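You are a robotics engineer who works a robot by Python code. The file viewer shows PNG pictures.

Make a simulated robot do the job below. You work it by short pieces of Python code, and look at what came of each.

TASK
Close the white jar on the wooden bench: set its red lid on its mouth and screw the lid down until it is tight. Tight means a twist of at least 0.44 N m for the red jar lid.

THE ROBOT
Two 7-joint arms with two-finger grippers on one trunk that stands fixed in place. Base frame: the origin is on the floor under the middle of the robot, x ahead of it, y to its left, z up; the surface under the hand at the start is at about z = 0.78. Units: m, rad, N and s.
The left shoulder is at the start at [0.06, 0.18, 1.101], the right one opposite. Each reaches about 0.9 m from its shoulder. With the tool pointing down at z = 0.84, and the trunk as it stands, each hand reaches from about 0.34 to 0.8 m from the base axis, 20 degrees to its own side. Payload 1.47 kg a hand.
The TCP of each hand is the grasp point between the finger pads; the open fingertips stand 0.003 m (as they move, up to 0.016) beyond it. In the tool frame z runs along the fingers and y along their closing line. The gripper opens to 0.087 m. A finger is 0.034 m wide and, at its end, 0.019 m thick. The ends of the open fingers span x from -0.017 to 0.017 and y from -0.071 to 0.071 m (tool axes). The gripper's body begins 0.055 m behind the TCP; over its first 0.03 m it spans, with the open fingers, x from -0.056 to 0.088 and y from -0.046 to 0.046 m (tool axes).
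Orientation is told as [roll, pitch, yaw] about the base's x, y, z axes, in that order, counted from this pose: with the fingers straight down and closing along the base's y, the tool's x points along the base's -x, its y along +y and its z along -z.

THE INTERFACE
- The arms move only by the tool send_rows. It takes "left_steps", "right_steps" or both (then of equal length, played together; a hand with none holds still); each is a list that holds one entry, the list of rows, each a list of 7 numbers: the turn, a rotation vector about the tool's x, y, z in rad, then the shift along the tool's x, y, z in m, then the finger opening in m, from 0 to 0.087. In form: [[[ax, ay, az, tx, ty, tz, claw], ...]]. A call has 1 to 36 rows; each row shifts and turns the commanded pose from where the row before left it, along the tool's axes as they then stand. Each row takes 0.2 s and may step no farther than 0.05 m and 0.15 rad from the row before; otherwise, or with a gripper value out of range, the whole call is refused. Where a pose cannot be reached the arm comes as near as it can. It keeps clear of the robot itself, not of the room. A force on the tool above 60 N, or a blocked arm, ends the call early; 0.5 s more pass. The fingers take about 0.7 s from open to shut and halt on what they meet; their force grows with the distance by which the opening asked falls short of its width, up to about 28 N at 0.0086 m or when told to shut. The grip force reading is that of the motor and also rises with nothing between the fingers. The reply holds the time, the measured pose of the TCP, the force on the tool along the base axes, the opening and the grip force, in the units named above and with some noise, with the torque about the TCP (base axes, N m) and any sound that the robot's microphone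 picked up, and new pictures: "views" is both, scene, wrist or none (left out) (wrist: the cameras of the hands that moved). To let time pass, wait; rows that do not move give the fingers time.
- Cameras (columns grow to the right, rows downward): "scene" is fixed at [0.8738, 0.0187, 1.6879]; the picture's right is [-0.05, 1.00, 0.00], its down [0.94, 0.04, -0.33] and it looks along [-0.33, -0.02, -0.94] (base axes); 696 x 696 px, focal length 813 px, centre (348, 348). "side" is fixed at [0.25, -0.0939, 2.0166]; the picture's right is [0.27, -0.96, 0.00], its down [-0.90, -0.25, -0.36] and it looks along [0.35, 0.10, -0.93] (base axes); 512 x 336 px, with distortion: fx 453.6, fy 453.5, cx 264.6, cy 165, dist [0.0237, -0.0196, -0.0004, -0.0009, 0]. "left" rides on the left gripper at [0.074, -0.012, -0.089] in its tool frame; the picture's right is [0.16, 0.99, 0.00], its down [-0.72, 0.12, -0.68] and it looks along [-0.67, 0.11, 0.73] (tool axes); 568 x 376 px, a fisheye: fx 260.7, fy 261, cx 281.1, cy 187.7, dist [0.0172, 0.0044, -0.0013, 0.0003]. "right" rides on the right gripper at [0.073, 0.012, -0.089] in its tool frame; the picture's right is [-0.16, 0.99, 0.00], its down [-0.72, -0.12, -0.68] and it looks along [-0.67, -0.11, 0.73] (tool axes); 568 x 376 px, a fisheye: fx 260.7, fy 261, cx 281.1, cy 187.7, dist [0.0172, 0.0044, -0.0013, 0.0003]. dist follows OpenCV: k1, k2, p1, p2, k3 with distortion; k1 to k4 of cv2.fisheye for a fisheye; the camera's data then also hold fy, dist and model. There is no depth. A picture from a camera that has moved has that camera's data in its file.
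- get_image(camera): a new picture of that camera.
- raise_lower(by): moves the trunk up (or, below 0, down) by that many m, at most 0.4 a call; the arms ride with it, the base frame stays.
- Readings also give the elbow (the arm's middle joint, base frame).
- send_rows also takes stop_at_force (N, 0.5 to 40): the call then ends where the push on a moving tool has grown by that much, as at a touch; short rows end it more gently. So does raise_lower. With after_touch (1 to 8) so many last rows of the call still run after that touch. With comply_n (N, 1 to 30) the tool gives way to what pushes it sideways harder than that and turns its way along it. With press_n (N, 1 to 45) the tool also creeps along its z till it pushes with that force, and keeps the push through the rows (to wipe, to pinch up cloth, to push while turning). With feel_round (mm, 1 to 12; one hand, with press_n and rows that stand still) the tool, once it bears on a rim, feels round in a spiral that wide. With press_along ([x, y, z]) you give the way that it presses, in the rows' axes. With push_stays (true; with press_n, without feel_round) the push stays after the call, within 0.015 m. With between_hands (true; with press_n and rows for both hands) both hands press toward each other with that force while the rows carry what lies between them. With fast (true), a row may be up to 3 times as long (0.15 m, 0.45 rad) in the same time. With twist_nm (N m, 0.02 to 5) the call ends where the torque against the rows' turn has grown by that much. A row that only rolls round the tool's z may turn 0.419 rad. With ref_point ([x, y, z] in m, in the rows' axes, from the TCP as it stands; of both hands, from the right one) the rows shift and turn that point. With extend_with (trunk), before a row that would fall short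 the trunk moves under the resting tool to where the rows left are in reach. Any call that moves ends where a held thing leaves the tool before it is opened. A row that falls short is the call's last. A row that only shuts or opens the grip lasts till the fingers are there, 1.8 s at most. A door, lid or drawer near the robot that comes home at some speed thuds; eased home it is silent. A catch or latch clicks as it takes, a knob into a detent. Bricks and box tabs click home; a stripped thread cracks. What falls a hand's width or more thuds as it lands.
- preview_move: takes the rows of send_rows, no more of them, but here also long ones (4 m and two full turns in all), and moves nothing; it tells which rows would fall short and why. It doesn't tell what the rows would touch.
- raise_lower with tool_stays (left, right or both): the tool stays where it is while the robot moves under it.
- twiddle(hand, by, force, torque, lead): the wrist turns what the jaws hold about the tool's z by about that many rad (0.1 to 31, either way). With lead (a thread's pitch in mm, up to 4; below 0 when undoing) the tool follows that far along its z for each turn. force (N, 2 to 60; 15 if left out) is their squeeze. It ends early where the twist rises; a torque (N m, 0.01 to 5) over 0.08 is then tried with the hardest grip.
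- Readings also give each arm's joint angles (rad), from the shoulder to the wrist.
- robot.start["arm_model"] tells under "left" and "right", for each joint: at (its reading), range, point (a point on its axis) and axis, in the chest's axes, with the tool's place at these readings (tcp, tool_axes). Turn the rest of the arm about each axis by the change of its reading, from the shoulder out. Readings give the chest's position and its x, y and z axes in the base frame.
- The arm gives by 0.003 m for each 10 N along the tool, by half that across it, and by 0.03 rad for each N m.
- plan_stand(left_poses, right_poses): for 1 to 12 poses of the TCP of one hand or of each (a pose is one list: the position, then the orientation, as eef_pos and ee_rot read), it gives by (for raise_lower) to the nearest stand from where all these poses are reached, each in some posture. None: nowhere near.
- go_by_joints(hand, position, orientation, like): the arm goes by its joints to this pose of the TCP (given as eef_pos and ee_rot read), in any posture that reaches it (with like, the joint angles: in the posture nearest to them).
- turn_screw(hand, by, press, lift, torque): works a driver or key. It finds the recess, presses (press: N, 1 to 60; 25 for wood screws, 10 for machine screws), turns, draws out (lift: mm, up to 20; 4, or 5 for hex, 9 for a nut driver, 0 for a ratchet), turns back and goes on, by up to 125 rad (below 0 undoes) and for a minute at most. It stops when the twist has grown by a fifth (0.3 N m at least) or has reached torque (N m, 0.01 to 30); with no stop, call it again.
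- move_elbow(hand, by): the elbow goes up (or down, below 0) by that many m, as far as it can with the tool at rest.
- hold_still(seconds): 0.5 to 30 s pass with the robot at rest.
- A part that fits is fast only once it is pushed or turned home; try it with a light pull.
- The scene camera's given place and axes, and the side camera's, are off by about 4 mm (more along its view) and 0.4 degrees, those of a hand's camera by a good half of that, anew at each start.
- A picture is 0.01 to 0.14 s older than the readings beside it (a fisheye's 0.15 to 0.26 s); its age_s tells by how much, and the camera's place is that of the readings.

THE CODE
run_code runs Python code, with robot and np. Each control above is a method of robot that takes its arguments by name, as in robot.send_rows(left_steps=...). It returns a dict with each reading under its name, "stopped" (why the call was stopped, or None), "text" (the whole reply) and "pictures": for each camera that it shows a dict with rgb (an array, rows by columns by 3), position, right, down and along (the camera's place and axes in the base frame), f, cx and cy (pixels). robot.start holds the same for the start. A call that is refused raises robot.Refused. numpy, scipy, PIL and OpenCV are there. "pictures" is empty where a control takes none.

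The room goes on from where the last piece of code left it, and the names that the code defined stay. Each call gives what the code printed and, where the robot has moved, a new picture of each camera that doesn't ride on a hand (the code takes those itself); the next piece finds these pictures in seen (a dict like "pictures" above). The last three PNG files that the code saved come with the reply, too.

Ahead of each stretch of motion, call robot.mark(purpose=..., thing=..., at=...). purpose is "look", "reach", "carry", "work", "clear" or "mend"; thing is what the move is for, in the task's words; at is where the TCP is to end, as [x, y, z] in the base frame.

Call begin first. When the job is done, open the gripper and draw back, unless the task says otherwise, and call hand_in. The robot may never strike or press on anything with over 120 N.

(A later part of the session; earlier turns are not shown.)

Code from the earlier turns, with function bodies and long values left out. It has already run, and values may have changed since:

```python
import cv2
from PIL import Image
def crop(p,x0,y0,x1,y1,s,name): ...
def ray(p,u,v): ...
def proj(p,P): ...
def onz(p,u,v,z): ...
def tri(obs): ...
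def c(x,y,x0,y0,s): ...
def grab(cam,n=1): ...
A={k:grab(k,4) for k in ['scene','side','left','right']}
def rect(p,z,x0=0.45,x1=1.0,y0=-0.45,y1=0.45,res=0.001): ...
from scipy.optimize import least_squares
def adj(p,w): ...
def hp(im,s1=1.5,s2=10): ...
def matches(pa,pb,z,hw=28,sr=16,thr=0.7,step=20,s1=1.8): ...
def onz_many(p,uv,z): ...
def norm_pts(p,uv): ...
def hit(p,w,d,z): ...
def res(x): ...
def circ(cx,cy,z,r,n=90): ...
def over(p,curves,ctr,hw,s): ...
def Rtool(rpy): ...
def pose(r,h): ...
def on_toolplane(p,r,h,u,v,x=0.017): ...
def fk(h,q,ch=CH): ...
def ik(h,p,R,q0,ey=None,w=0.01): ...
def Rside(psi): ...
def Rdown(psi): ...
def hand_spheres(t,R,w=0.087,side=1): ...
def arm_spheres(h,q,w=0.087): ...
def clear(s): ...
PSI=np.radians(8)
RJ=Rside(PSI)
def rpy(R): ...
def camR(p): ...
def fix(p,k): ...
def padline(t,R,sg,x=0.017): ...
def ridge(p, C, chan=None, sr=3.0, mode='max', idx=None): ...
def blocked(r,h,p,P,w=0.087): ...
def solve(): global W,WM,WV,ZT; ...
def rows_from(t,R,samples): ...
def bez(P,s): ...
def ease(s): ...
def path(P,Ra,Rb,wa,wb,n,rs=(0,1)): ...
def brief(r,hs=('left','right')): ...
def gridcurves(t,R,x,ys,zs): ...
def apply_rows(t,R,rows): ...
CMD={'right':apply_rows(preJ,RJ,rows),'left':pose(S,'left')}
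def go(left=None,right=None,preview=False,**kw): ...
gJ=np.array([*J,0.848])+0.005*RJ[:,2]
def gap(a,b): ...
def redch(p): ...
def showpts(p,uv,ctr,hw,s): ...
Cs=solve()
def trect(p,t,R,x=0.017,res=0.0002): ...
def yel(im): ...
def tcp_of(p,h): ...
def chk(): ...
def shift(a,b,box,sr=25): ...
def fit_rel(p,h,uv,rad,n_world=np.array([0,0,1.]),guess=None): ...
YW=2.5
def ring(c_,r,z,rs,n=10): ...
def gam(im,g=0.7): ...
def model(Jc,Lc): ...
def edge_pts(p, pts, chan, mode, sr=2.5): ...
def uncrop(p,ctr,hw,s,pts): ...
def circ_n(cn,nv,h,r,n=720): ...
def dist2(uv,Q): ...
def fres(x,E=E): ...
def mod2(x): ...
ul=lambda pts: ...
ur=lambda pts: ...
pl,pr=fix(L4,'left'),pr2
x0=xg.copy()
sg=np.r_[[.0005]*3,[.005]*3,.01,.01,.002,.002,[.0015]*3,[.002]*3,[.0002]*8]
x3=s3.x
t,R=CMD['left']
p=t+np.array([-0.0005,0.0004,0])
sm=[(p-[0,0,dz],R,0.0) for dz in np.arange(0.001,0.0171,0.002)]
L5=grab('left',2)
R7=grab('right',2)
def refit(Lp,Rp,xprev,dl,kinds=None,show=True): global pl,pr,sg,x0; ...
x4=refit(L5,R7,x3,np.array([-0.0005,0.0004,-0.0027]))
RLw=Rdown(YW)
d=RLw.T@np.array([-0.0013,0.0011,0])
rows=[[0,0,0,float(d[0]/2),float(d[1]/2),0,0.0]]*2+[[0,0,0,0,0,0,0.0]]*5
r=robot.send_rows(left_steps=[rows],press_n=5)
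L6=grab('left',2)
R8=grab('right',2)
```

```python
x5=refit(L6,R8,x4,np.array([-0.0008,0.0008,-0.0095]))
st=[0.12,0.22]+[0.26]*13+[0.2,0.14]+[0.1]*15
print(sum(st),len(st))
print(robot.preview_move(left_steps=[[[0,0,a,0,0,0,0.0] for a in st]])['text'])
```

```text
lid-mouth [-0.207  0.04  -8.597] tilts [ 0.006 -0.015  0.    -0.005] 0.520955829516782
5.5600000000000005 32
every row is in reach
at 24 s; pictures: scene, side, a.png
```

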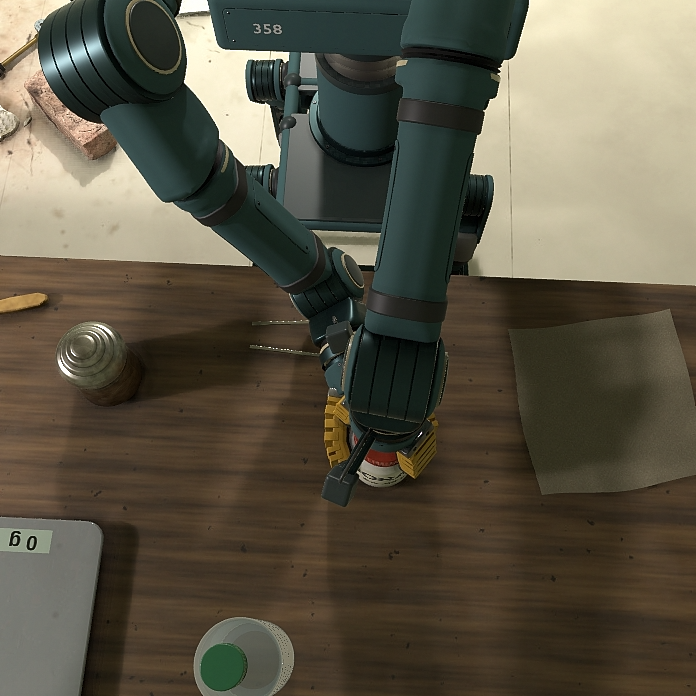

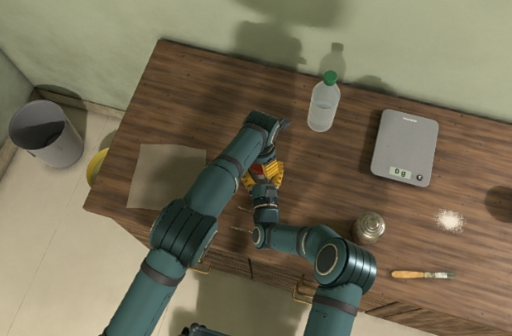

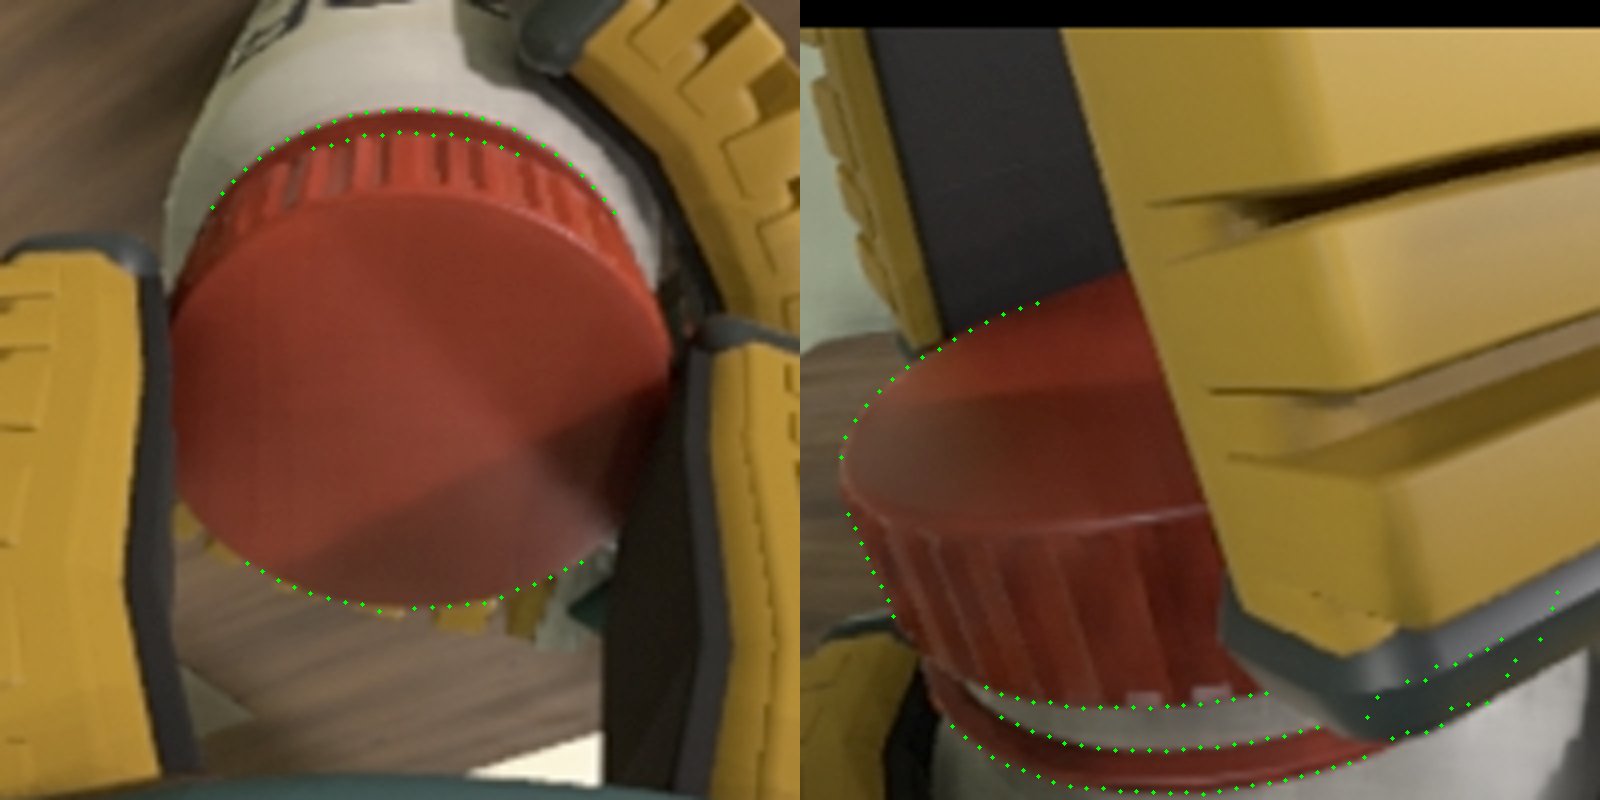

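```python
robot.mark(purpose='work',thing='red lid',at=[0.681,0.039,0.897])
r=robot.send_rows(left_steps=[[[0,0,a,0,0,0,0.0] for a in st]],press_n=5,twist_nm=0.25);brief(r);r10=r
L7=grab('left',2);R9=grab('right',2)
def two(Lp,Rp):
    Image.fromarray(gam(cv2.resize(Rp['rgb'],None,fx=2,fy=2,interpolation=cv2.INTER_CUBIC))).save('a.png')
    Image.fromarray(gam(cv2.resize(Lp['rgb'],None,fx=2,fy=2,interpolation=cv2.INTER_CUBIC))).save('b.png')
two(L7,R9)
```

```text
t 28.5 stopped stopped in row 22 (left hand): the torque grew by the amount asked; the commanded pose is now the measured one
  left_eef_pos: [0.681, 0.0412, 0.8989]
  left_ee_rot: [0.001, 0.002, -1.881]
  left_force: [-0.8, 1.5, -0.1]
  left_ft_torque: [0.0, 0.04, -0.33]
  left_width: 0.047
  left_grasp_force: 29.7
  left_joint angles: [-0.045, 1.154, 0.318, 1.101, -0.726, 1.107, -1.292]
  left_elbow: [0.4046, 0.1946, 1.2184]
  right_eef_pos: [0.6834, 0.0402, 0.8492]
  right_ee_rot: [-1.394, 1.568, 2.126]
  right_force: [2.0, -1.3, -0.5]
  right_ft_torque: [0.04, 0.01, 0.32]
  right_width: 0.0709
  right_grasp_force: 24.1
  right_joint angles: [0.061, 1.374, 0.218, 1.649, -0.354, -1.25, 2.658]
  right_elbow: [0.4224, -0.2055, 1.1275]
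  left joints allow a turn about the tool's z of: [1.745, -5.061]
  chest position: [0.0294, -0.0008, 1.0988]
  stopped in row 22 (left hand): the torque grew by the amount asked; the commanded pose is now the measured one
at 29 s; pictures: scene, side, a.png, b.png
```

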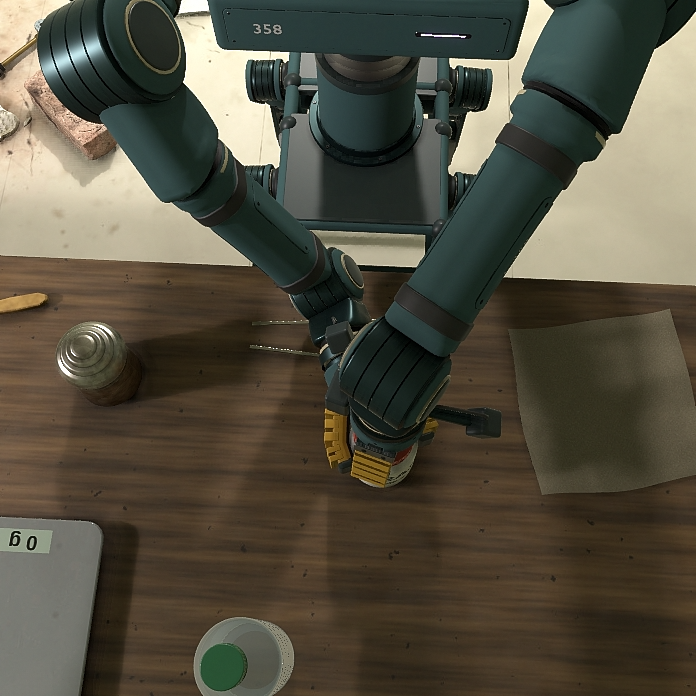

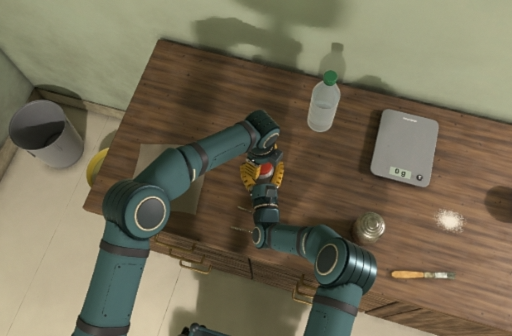

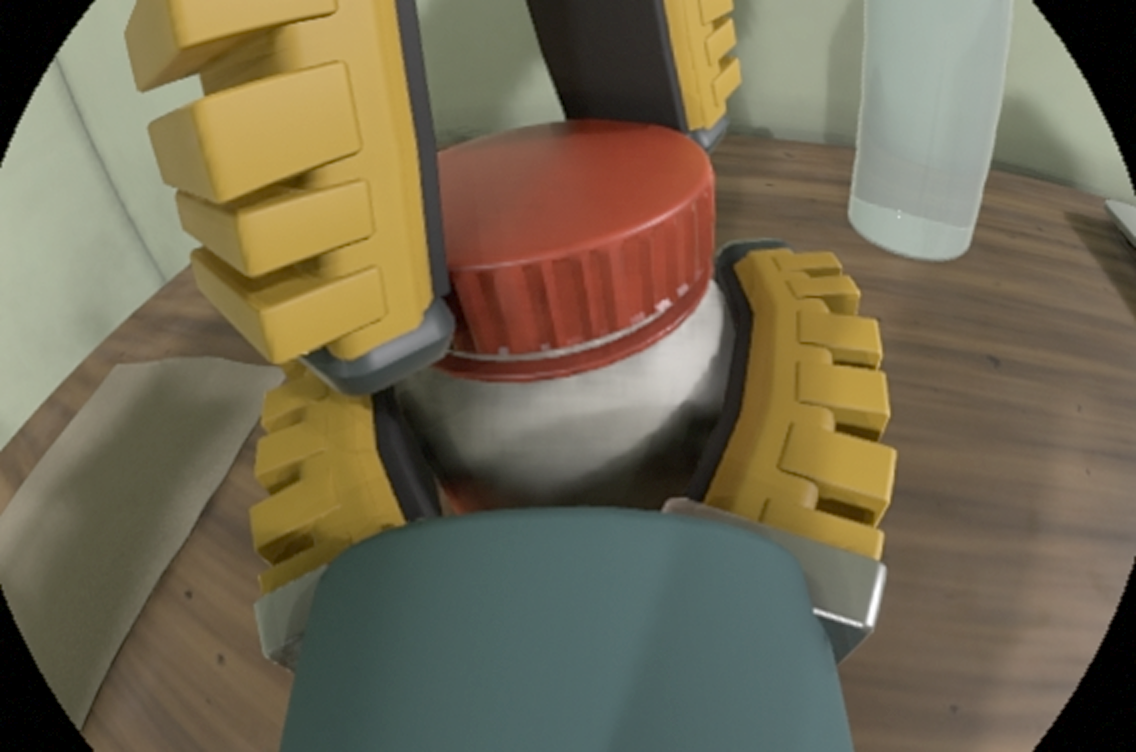

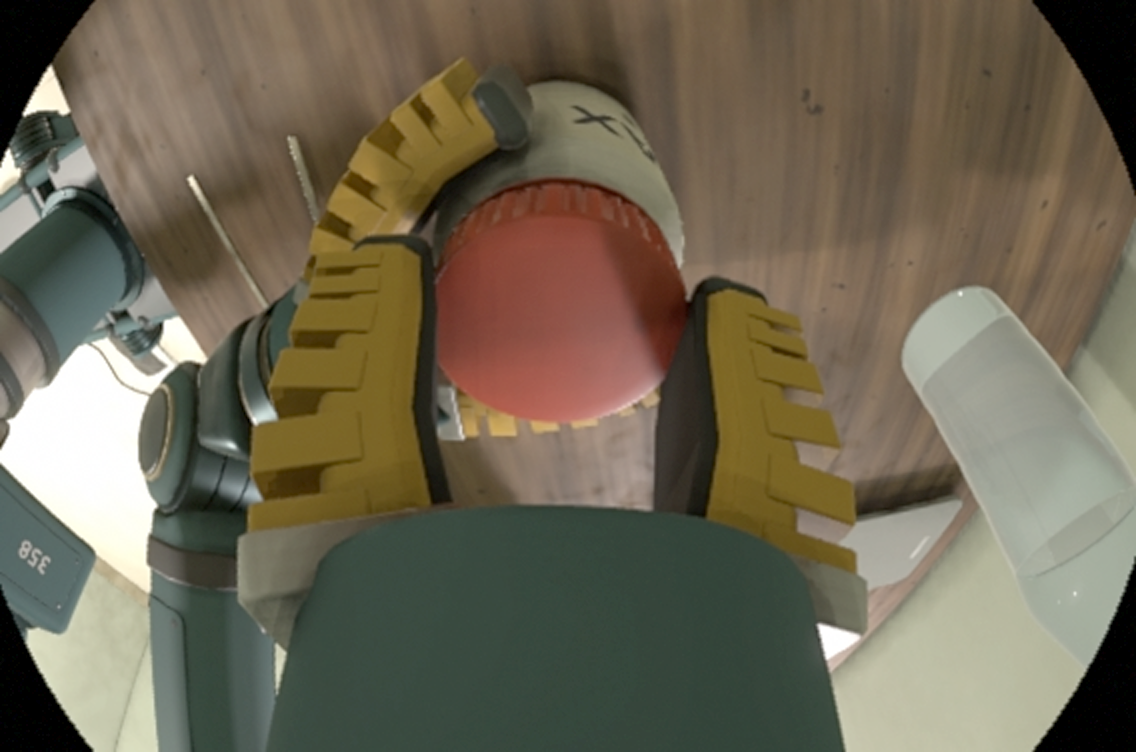

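```python
def tw(r): 
    print('t',r['time'],'stopped',r['stopped'],'| yaw',r['left_ee_rot'][2],'z',r['left_eef_pos'][2],'TL',r['left_ft_torque'],'TR',r['right_ft_torque'],'FL',r['left_force'],'FR',r['right_force'],'w',r['left_width'],r['right_width'])
    print([l for l in r['text'].split('\n') if 'sound' in l or 'heard' in l or 'mean' in l])
r=robot.send_rows(left_steps=[[[0,0,0.03,0,0,0,0.0]]*4],twist_nm=0.8);tw(r)
```

```text
t 29.6 stopped None | yaw -1.975 z 0.8987 TL [-0.01, -0.01, 0.42] TR [-0.02, -0.05, -0.42] FL [0.8, 0.8, 1.4] FR [-1.2, -0.2, -0.3] w 0.047 0.0704
[]
at 30 s; pictures: scene, side
```

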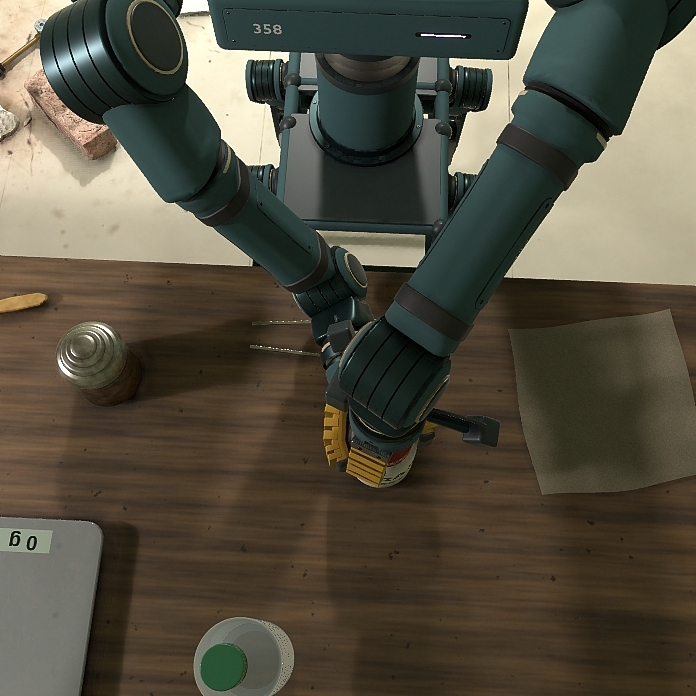

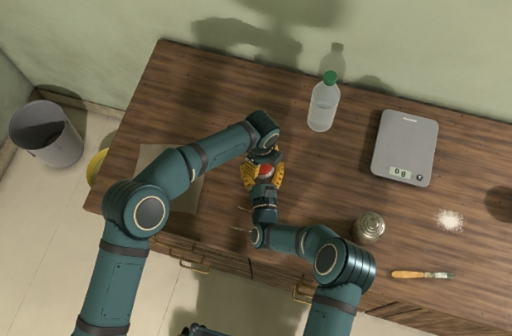

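```python
Ra=grab('right',1);La=grab('left',1)
r=robot.send_rows(left_steps=[[[0,0,0.02,0,0,0,0.0]]*4],twist_nm=0.25);tw(r)
Rb=grab('right',1);Lb_=grab('left',1)
Image.fromarray(gam(np.vstack([np.hstack([cv2.resize(p['rgb'][50:260,170:390],None,fx=3,fy=3,interpolation=cv2.INTER_CUBIC) for p in (R9,Ra,Rb)]),np.hstack([cv2.resize(p['rgb'][20:230,170:390],None,fx=3,fy=3,interpolation=cv2.INTER_CUBIC) for p in (L7,La,Lb_)])]))).save('a.png')
```

```text
t 30.6 stopped None | yaw -2.065 z 0.8988 TL [-0.04, -0.07, 0.57] TR [0.01, -0.04, -0.56] FL [2.5, -1.1, 0.1] FR [-3.3, 1.1, 1.3] w 0.0469 0.0704
[]
at 31 s; pictures: scene, side, a.png
```

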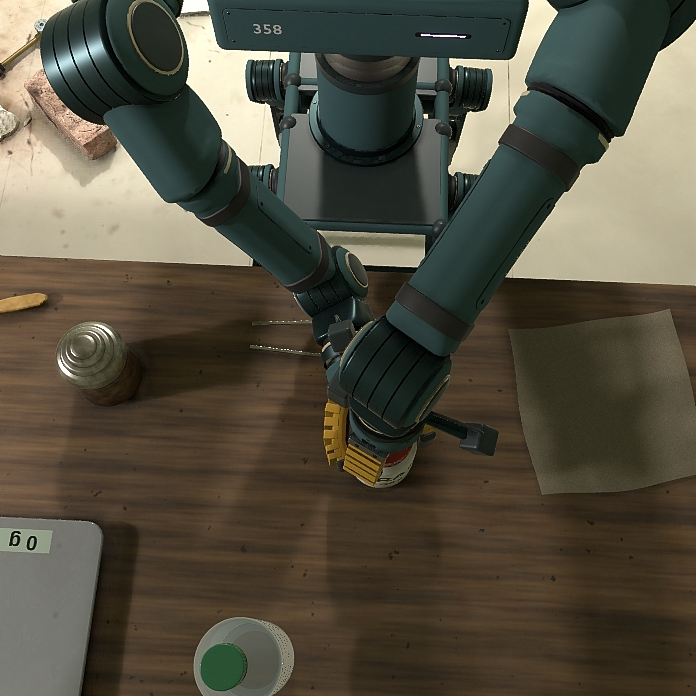

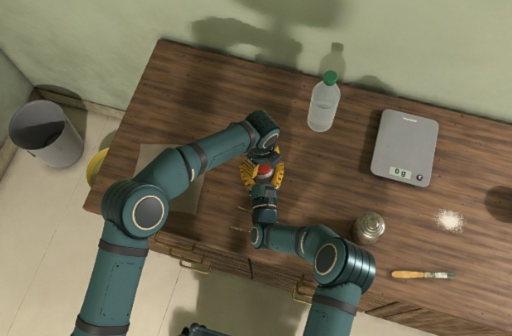

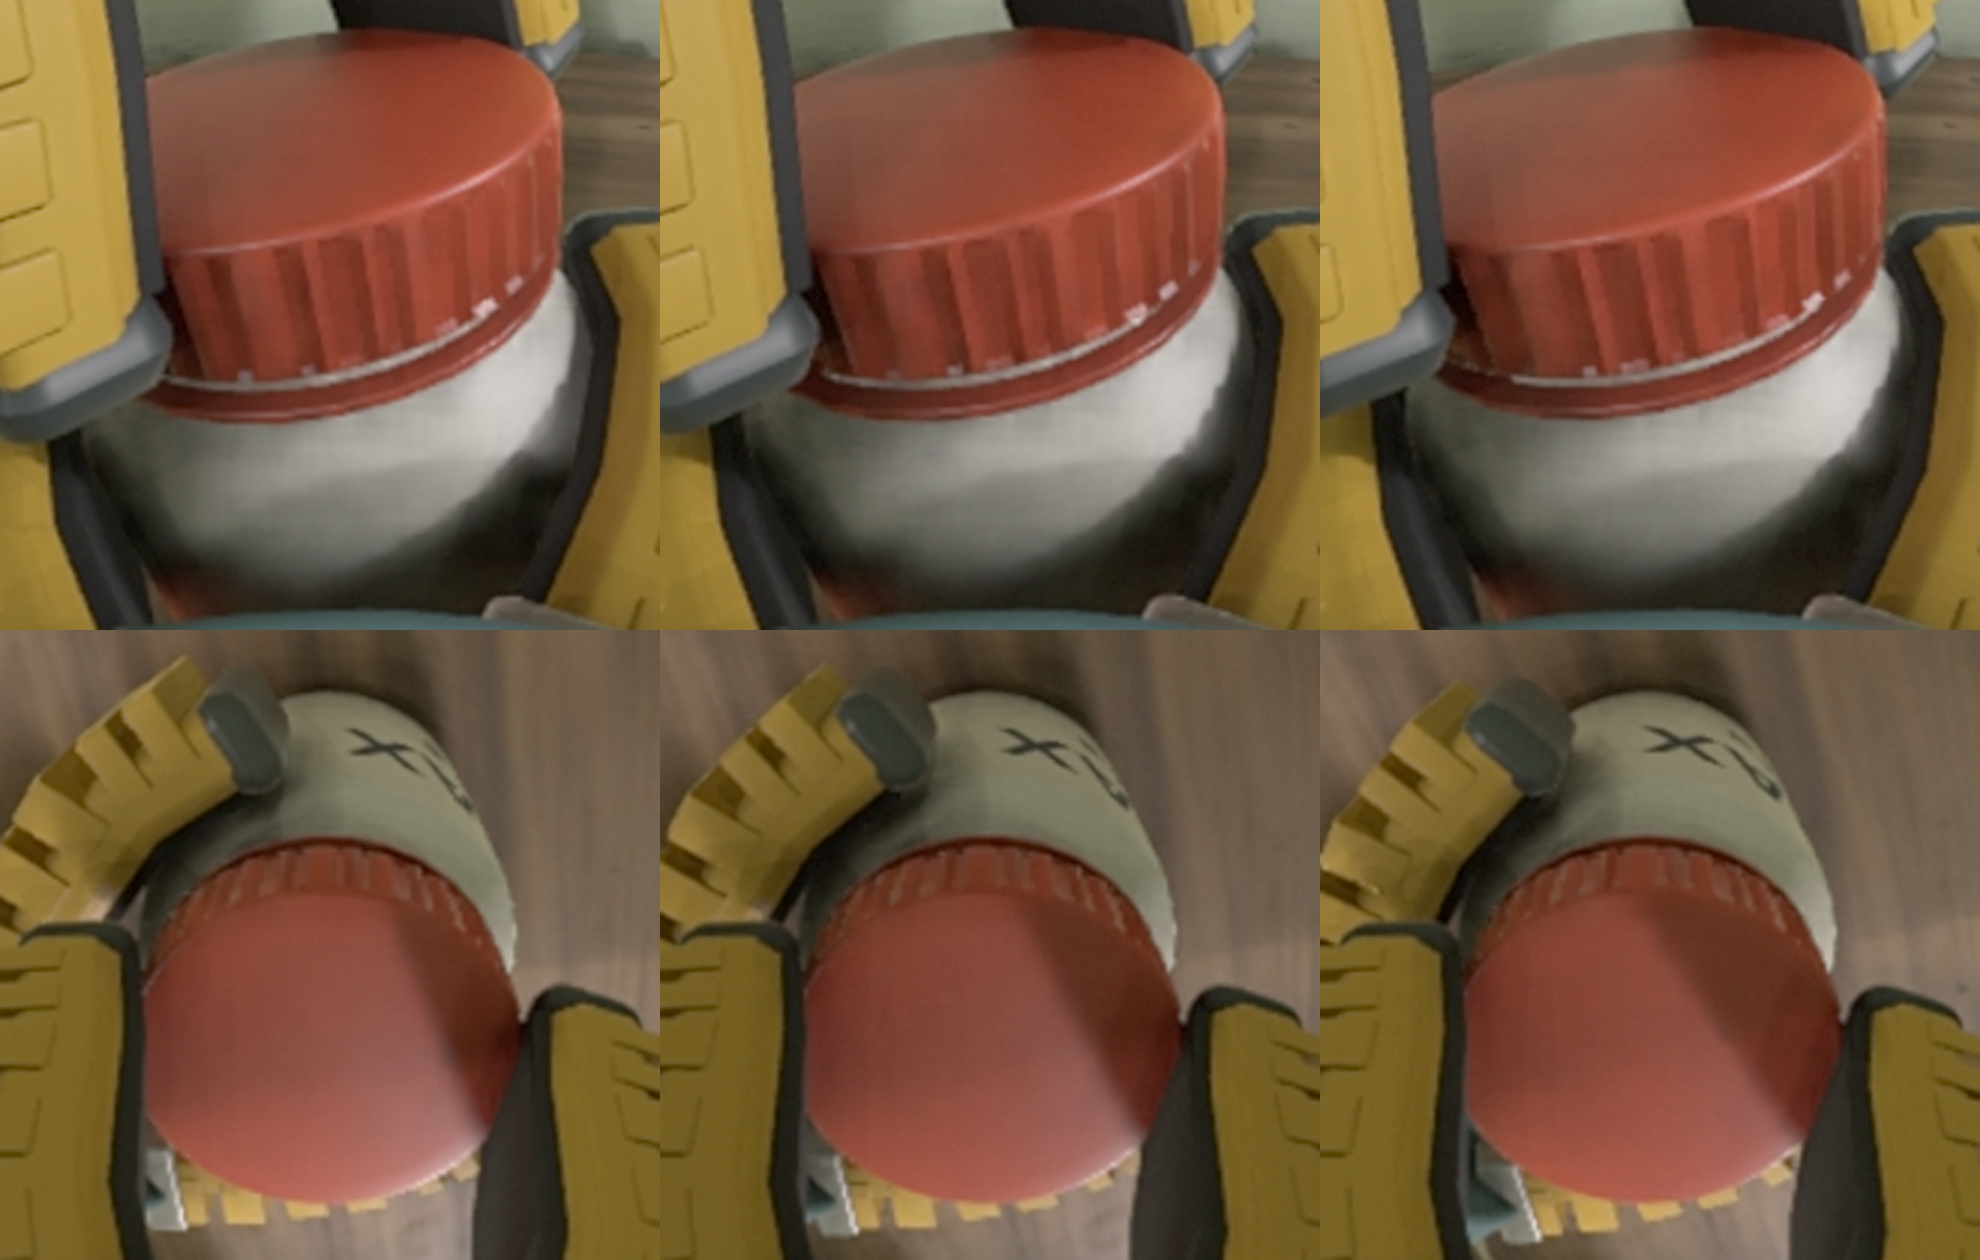

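```python
Lp=grab('left',3);Rp=grab('right',3);r11=r
def fitR(Rp,xprev,dz,a_b,a_t,a_r):
    global pr,pl,x0,sg
    pr=fix(Rp,'right');tR_,RR_=tcp_of(Rp,'right');xg=xprev.copy();xg[:3]+=tR_-tcp_of(R8,'right')[0];xg[3:6]=xg[:3]+[0,0,dz]
    Jm,Lb=xg[:3],xg[3:6];ri,rn,ro,ht,hb,rb,rt,H=xg[16:];E=[];z=np.array([0,0,1.])
    g=cv2.GaussianBlur(Rp['rgb'][...,1].astype(float),(0,0),0.5)
    def arc(k,cen,r,a,chan,sr):
        v=pr['position']-cen;a=np.arctan2(v[1],v[0])+np.radians(np.linspace(*a,7))
        E.append(('R',k,edge_pts(pr,proj(pr,cen+r*np.c_[np.cos(a),np.sin(a),0*a]),chan,0,sr)))
    arc('ring_o',Jm-hb*z,ro,a_r,redch(Rp),4);arc('lid_b',Lb,rb,a_b,g,1.6);arc('lid_t',Lb+H*z,rt,a_t,redch(Rp),4)
    x0=xg;sg=np.r_[[.002]*3,[.003]*3,.05,.05,.01,.01,[.0015]*3,[.002]*3,[.0001]*8]
    s=least_squares(lambda x:fres(x,E),x0,x_scale=0.001);x=s.x
    print('lid-mouth',(x[3:6]-x[:3])*1000,'tilts deg',np.degrees(x[6:10]),np.sqrt(np.mean(s.fun**2)))
    Image.fromarray(gam(showpts(pr,np.vstack([e[2] for e in E]),Jm,100,5),0.8)).save('a.png');return x
x6=fitR(Rp,x5,-0.0113,(-15,30),(80,225),(-25,55))
Image.fromarray(gam(cv2.resize(Lp['rgb'][30:230,180:380],None,fx=5,fy=5,interpolation=cv2.INTER_CUBIC))).save('b.png')
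sc7=grab('scene',3);crop(sc7,320,410,440,500,8,'c.png')
```

```text
lid-mouth [ -0.465  -0.042 -11.448] tilts deg [ 0.319  0.022  0.056 -0.183] 0.32987028553125397
at 31 s; pictures: a.png, b.png, c.png
```

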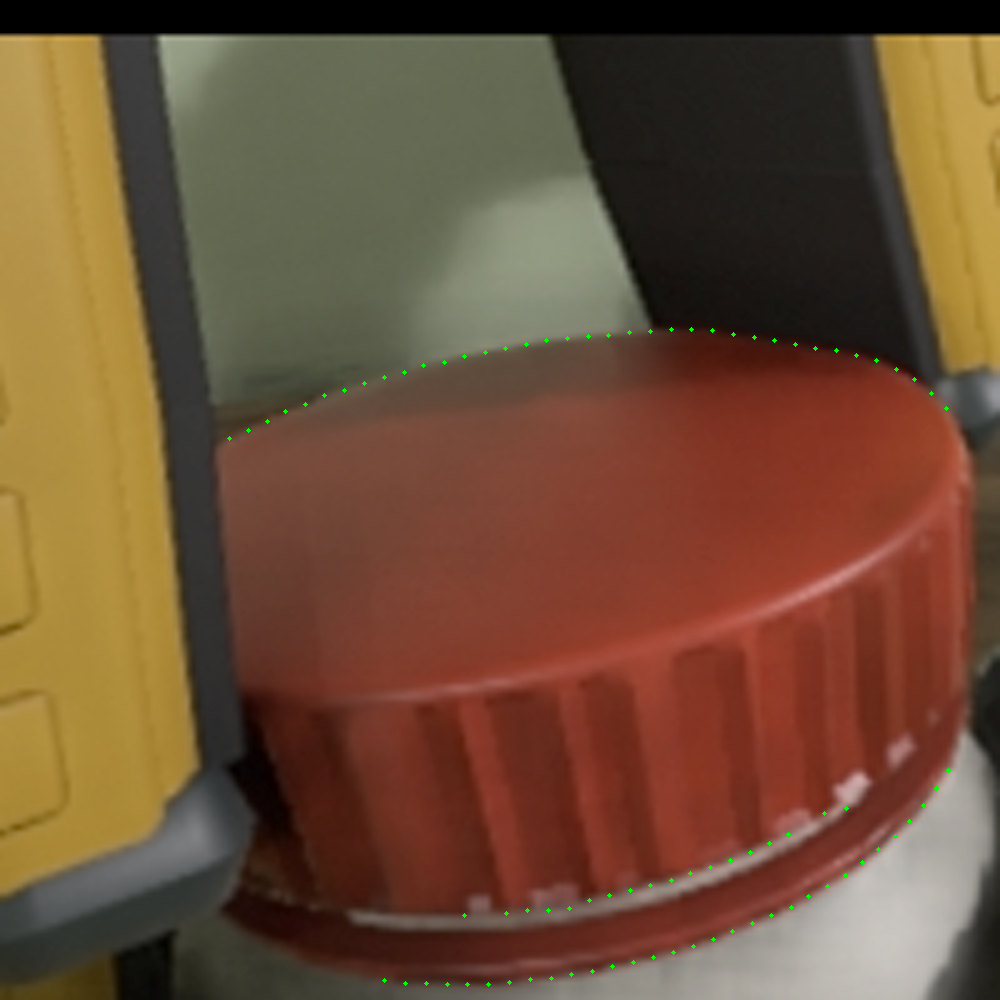

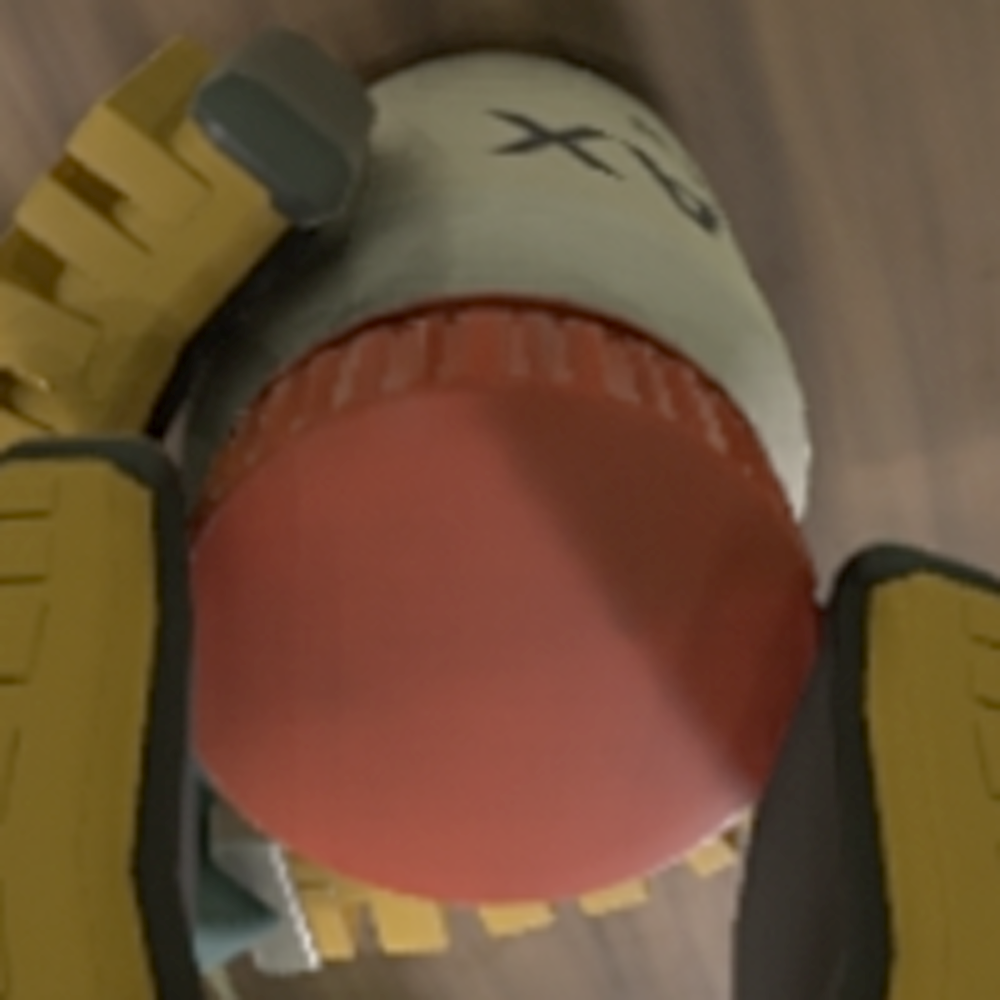

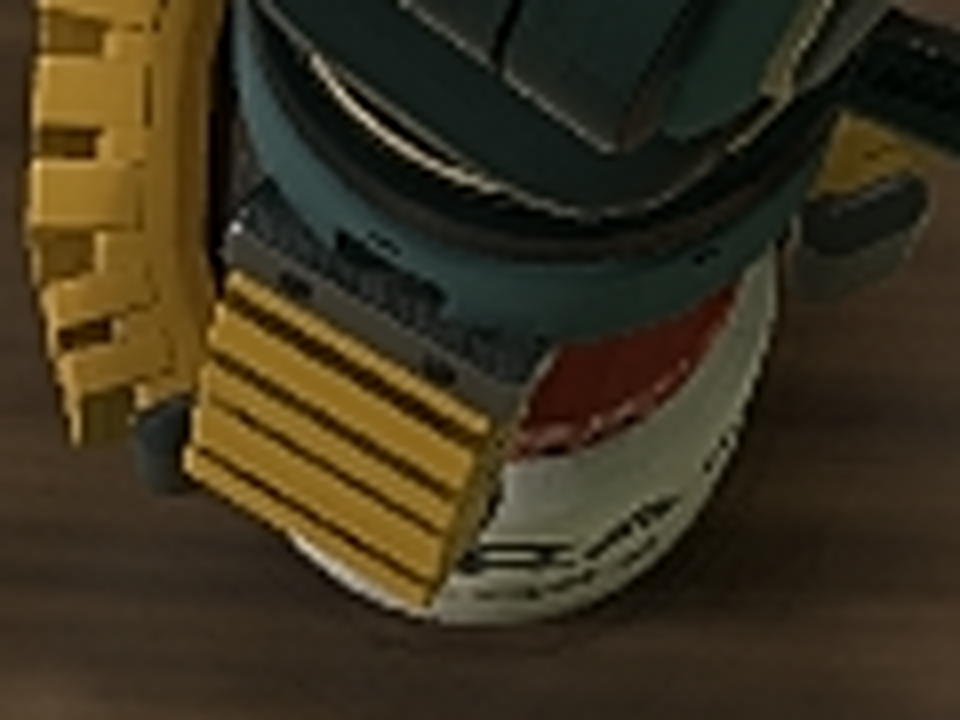

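```python
r=robot.hold_still(seconds=0.5);brief(r)
```

```text
t 31.1 stopped None
  left_eef_pos: [0.6814, 0.0401, 0.8988]
  left_ee_rot: [0.007, 0.001, -2.065]
  left_force: [2.7, -0.3, -0.5]
  left_mean force: [3.07, -0.68, -0.12]
  left_ft_torque: [-0.01, -0.08, 0.64]
  left_width: 0.0469
  left_grasp_force: 28.9
  left_joint angles: [-0.03, 1.155, 0.347, 1.107, -0.756, 1.107, -1.461]
  left_elbow: [0.4058, 0.1989, 1.2146]
  right_eef_pos: [0.6825, 0.0407, 0.8485]
  right_ee_rot: [-0.12, 1.571, -2.91]
  right_force: [-2.1, 1.0, 0.6]
  right_mean force: [-2.02, 0.39, 1.04]
  right_ft_torque: [-0.02, -0.06, -0.6]
  right_width: 0.0704
  right_grasp_force: 23.2
  right_joint angles: [0.058, 1.379, 0.225, 1.653, -0.323, -1.271, 2.639]
  right_elbow: [0.4275, -0.2034, 1.1251]
  chest position: [0.0295, -0.0008, 1.0988]
at 31 s; pictures: scene, side
```

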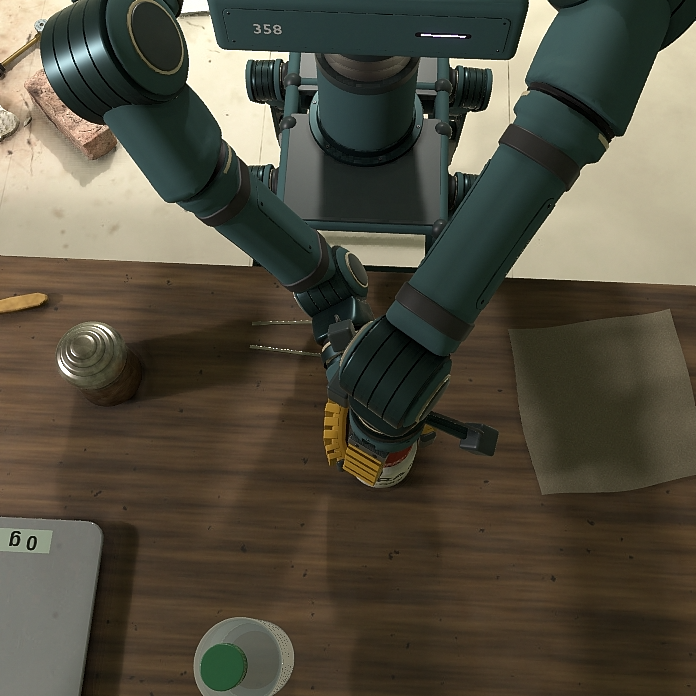

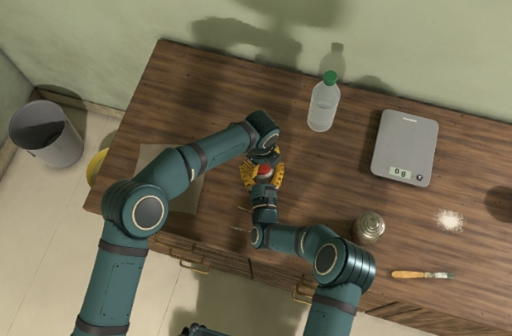

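```python
t,R=pose(r,'left');CMD['left']=(t,R)
endL=np.array([0.58,0.18,1.02])
robot.mark(purpose='clear',thing='red lid',at=endL.tolist())
sm=[(t,R,0.072)]+path([t,t+[0,0,0.10],[0.64,0.10,1.02],endL],R,R,0.072,0.087,11)
print(go(left=sm,preview=True))
r=go(left=sm);brief(r);r12=r
R10=grab('right',2);Image.fromarray(gam(cv2.resize(R10['rgb'],None,fx=2,fy=2,interpolation=cv2.INTER_CUBIC))).save('a.png')
sc8=grab('scene',2);crop(sc8,310,390,450,500,7,'b.png')
```

```text
every row is in reach
t 34.4 stopped None
  left_eef_pos: [0.5814, 0.1808, 1.0177]
  left_ee_rot: [0.003, 0.002, -2.07]
  left_force: [0.0, -0.4, -0.1]
  left_ft_torque: [0.01, 0.0, 0.03]
  left_width: 0.0861
  left_grasp_force: 0.9
  left_joint angles: [0.206, 0.623, 0.391, 1.639, -0.667, 1.068, -1.573]
  left_elbow: [0.2978, 0.3081, 1.347]
  right_eef_pos: [0.6831, 0.0408, 0.8485]
  right_ee_rot: [-0.929, 1.569, 2.581]
  right_force: [-0.6, -0.3, -0.2]
  right_ft_torque: [-0.03, 0.04, -0.01]
  right_width: 0.0705
  right_grasp_force: 23.5
  right_joint angles: [0.059, 1.375, 0.22, 1.649, -0.342, -1.257, 2.651]
  right_elbow: [0.4224, -0.2046, 1.129]
  left joints allow a turn about the tool's z of: [1.571, -5.934]
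  chest position: [0.0295, -0.0008, 1.0988]
at 34 s; pictures: scene, side, a.png, b.png
```

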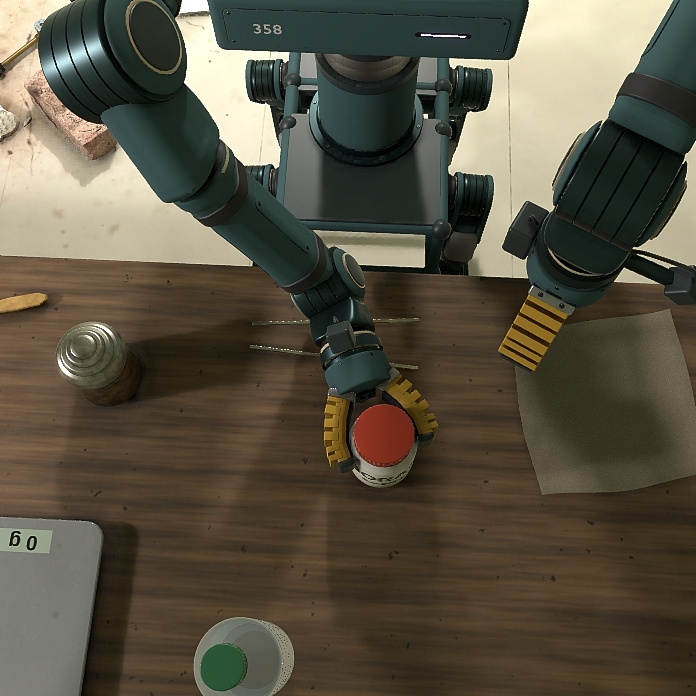

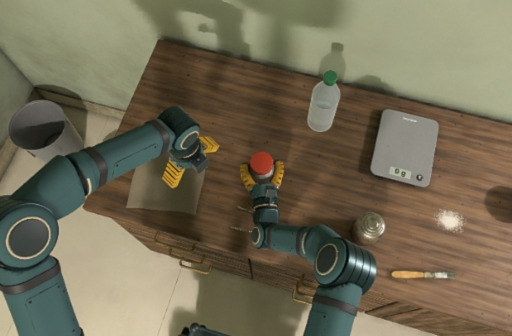

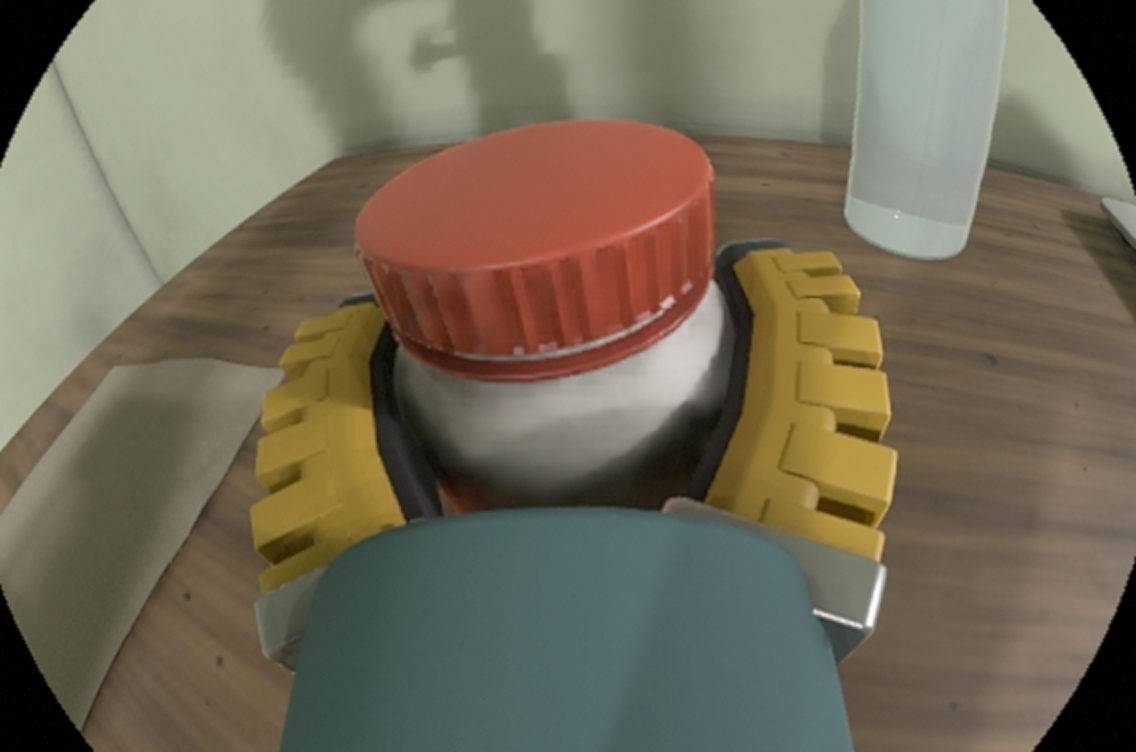

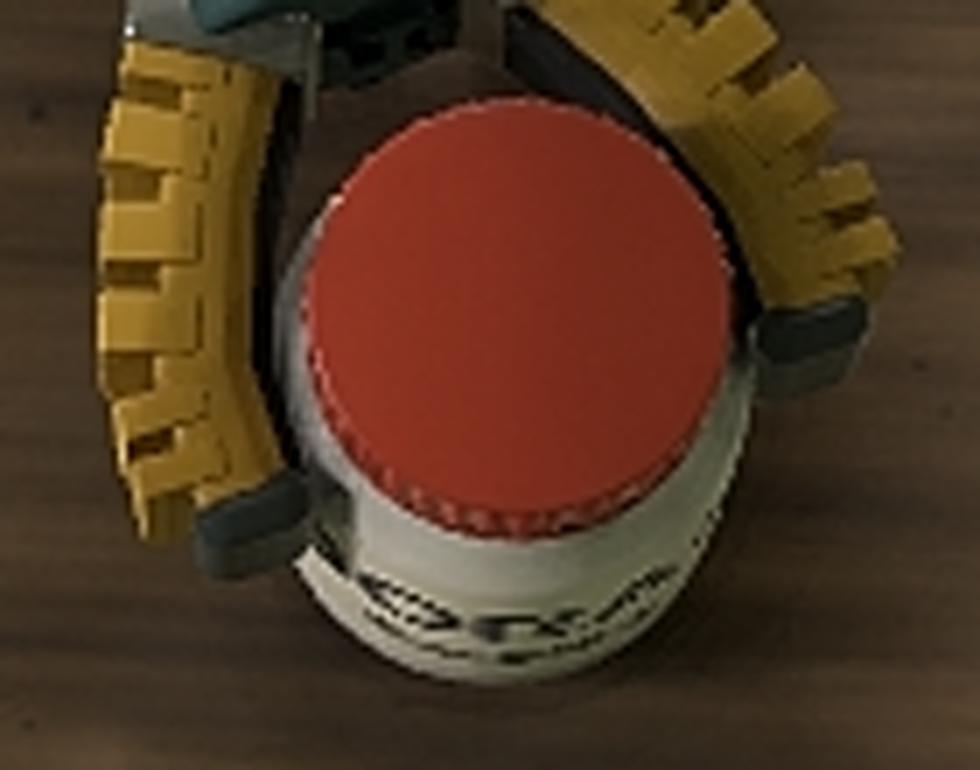

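```python
tr,Rr_=CMD['right'];gB=gJ-0.001*RJ[:,2];N=13;smR=[]
for i in range(1,N+1):
    s=i/N;k=ease(np.clip((s-0.08)/0.8,0,1));up=ease(min(s/0.25,1))-ease(np.clip((s-0.68)/0.32,0,1))
    smR.append((tr+(gB-tr)*k+[0,0,0.013*up],Rside(np.radians(22)+(PSI-np.radians(22))*k),0.0))
print(go(right=smR,preview=True))
robot.mark(purpose='carry',thing='white jar',at=gB.tolist())
r=go(right=smR);brief(r,['right'])
```

```text
every row is in reach
t 37.2 stopped None
  right_eef_pos: [0.801, -0.0697, 0.849]
  right_ee_rot: [-0.43, 1.564, 2.839]
  right_force: [0.1, 0.9, -2.6]
  right_ft_torque: [0.01, -0.01, 0.01]
  right_width: 0.0705
  right_grasp_force: 23.8
  right_joint angles: [0.141, 1.426, 0.216, 1.262, -0.246, -1.031, 2.695]
  right_elbow: [0.4219, -0.2245, 1.096]
  right joints allow a turn about the tool's z of: [1.396, -6.283]
  chest position: [0.0296, 0.0002, 1.0974]
at 37 s; pictures: scene, side
```

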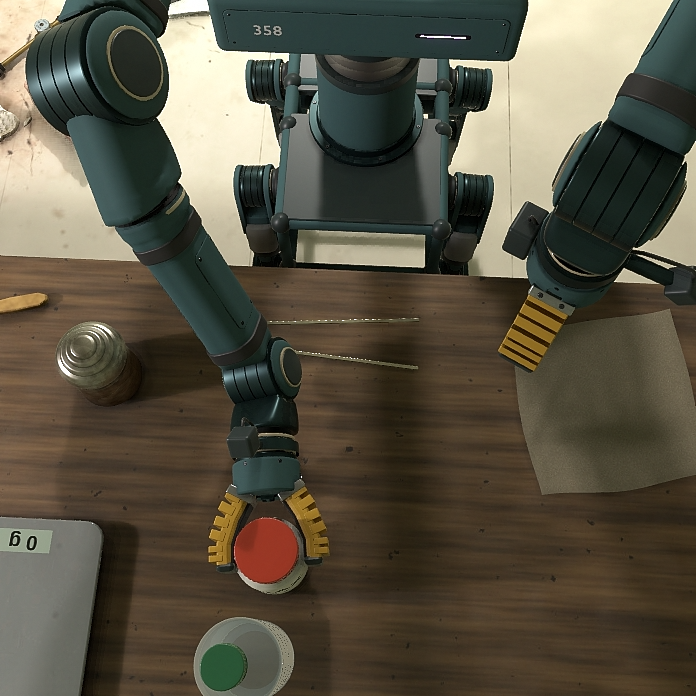

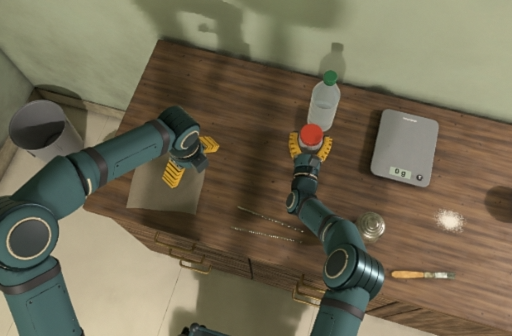

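```python
gB2=gB-[0,0,0.0015]
r=go(right=[(gB2,RJ,0.0),(gB2,RJ,0.0),(gB2,RJ,0.0)]);brief(r,['right'])
endR=np.array([0.65,-0.11,0.98])
smC=[(gB2,RJ,0.087)]+path([gB2,gB2-0.07*RJ[:,2]+[0,0,0.005],[0.69,-0.09,0.92],endR],RJ,RJ,0.087,0.087,11)
print(go(right=smC,preview=True))
print([clear(hand_spheres(p,Q,0.087,1)) for p,Q,_ in smC[::2]])
```

```text
t 37.9 stopped None
  right_eef_pos: [0.8009, -0.0697, 0.8489]
  right_ee_rot: [-0.992, 1.568, 2.273]
  right_force: [0.5, -0.3, 1.0]
  right_mean force: [-0.32, -0.74, 1.0]
  right_ft_torque: [0.03, 0.04, 0.02]
  right_width: 0.0705
  right_grasp_force: 23.6
  right_joint angles: [0.143, 1.428, 0.216, 1.258, -0.25, -1.033, 2.695]
  right_elbow: [0.4233, -0.224, 1.0972]
  right joints allow a turn about the tool's z of: [1.396, -6.283]
  chest position: [0.0294, 0.0002, 1.0975]
every row is in reach
[{'table': 0.003, 'mill': 0.093, 'bottle': 0.057, 'jar': 0.006}, {'table': 0.006, 'mill': 0.09, 'bottle': 0.072, 'jar': 0.015}, {'table': 0.022, 'mill': 0.087, 'bottle': 0.111, 'jar': 0.039}, {'table': 0.061, 'mill': 0.09, 'bottle': 0.155, 'jar': 0.072}, {'table': 0.106, 'mill': 0.098, 'bottle': 0.191, 'jar': 0.11}, {'table': 0.133, 'mill': 0.097, 'bottle': 0.211, 'jar': 0.138}]
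at 38 s; pictures: scene, side
```

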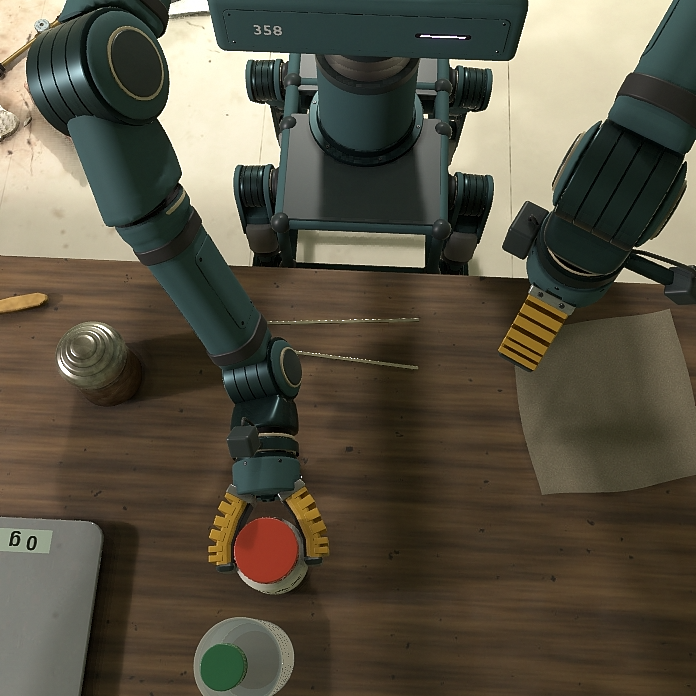

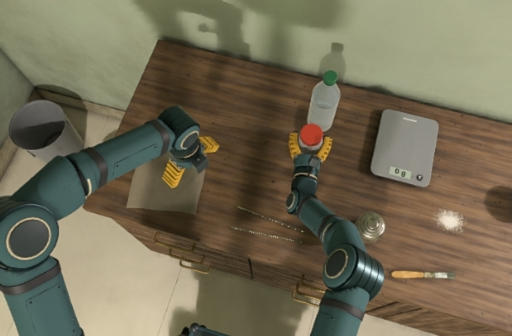

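```python
robot.mark(purpose='clear',thing='white jar',at=endR.tolist())
r=go(right=smC);brief(r)
R11=grab('right',2);sc9=grab('scene',3)
Image.fromarray(gam(cv2.resize(R11['rgb'][60:260,180:400],None,fx=4,fy=4,interpolation=cv2.INTER_CUBIC))).save('a.png')
Image.fromarray(np.hstack([cv2.resize(p['rgb'][280:696,0:520],None,fx=1.7,fy=1.7,interpolation=cv2.INTER_CUBIC) for p in (A['scene'],sc9)])).save('b.png')
ps=fix(sc9,'scene');e=ridge(ps,circ(0.7985,-0.0685,0.892,0.0305,60),redch(sc9),sr=4,mode='fall')
P=onz_many(ps,e,0.892);print('lid centre',P.mean(0),'start mouth',Cs['mouth'][:2])
```

```text
t 41.8 stopped None
  left_eef_pos: [0.5813, 0.1807, 1.0177]
  left_ee_rot: [0.003, 0.002, -2.07]
  left_force: [-0.7, 0.2, 0.6]
  left_ft_torque: [0.01, 0.01, 0.0]
  left_width: 0.0861
  left_grasp_force: 0.1
  left_joint angles: [0.204, 0.621, 0.393, 1.637, -0.665, 1.073, -1.574]
  left_elbow: [0.2984, 0.3074, 1.3435]
  right_eef_pos: [0.6494, -0.112, 0.9812]
  right_ee_rot: [-0.667, 1.568, 2.601]
  right_force: [0.2, -0.5, -1.0]
  right_ft_torque: [-0.04, 0.01, -0.03]
  right_width: 0.0873
  right_grasp_force: 0.1
  right_joint angles: [0.232, 0.911, 0.269, 2.089, -0.173, -1.332, 2.615]
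  right_elbow: [0.3664, -0.3044, 1.2599]
  right joints allow a turn about the tool's z of: [1.92, -6.283]
  chest position: [0.0294, 0.0002, 1.0978]
lid centre [ 0.8   -0.067  0.892] start mouth [ 0.8   -0.067]
at 42 s; pictures: scene, side, a.png, b.png
```

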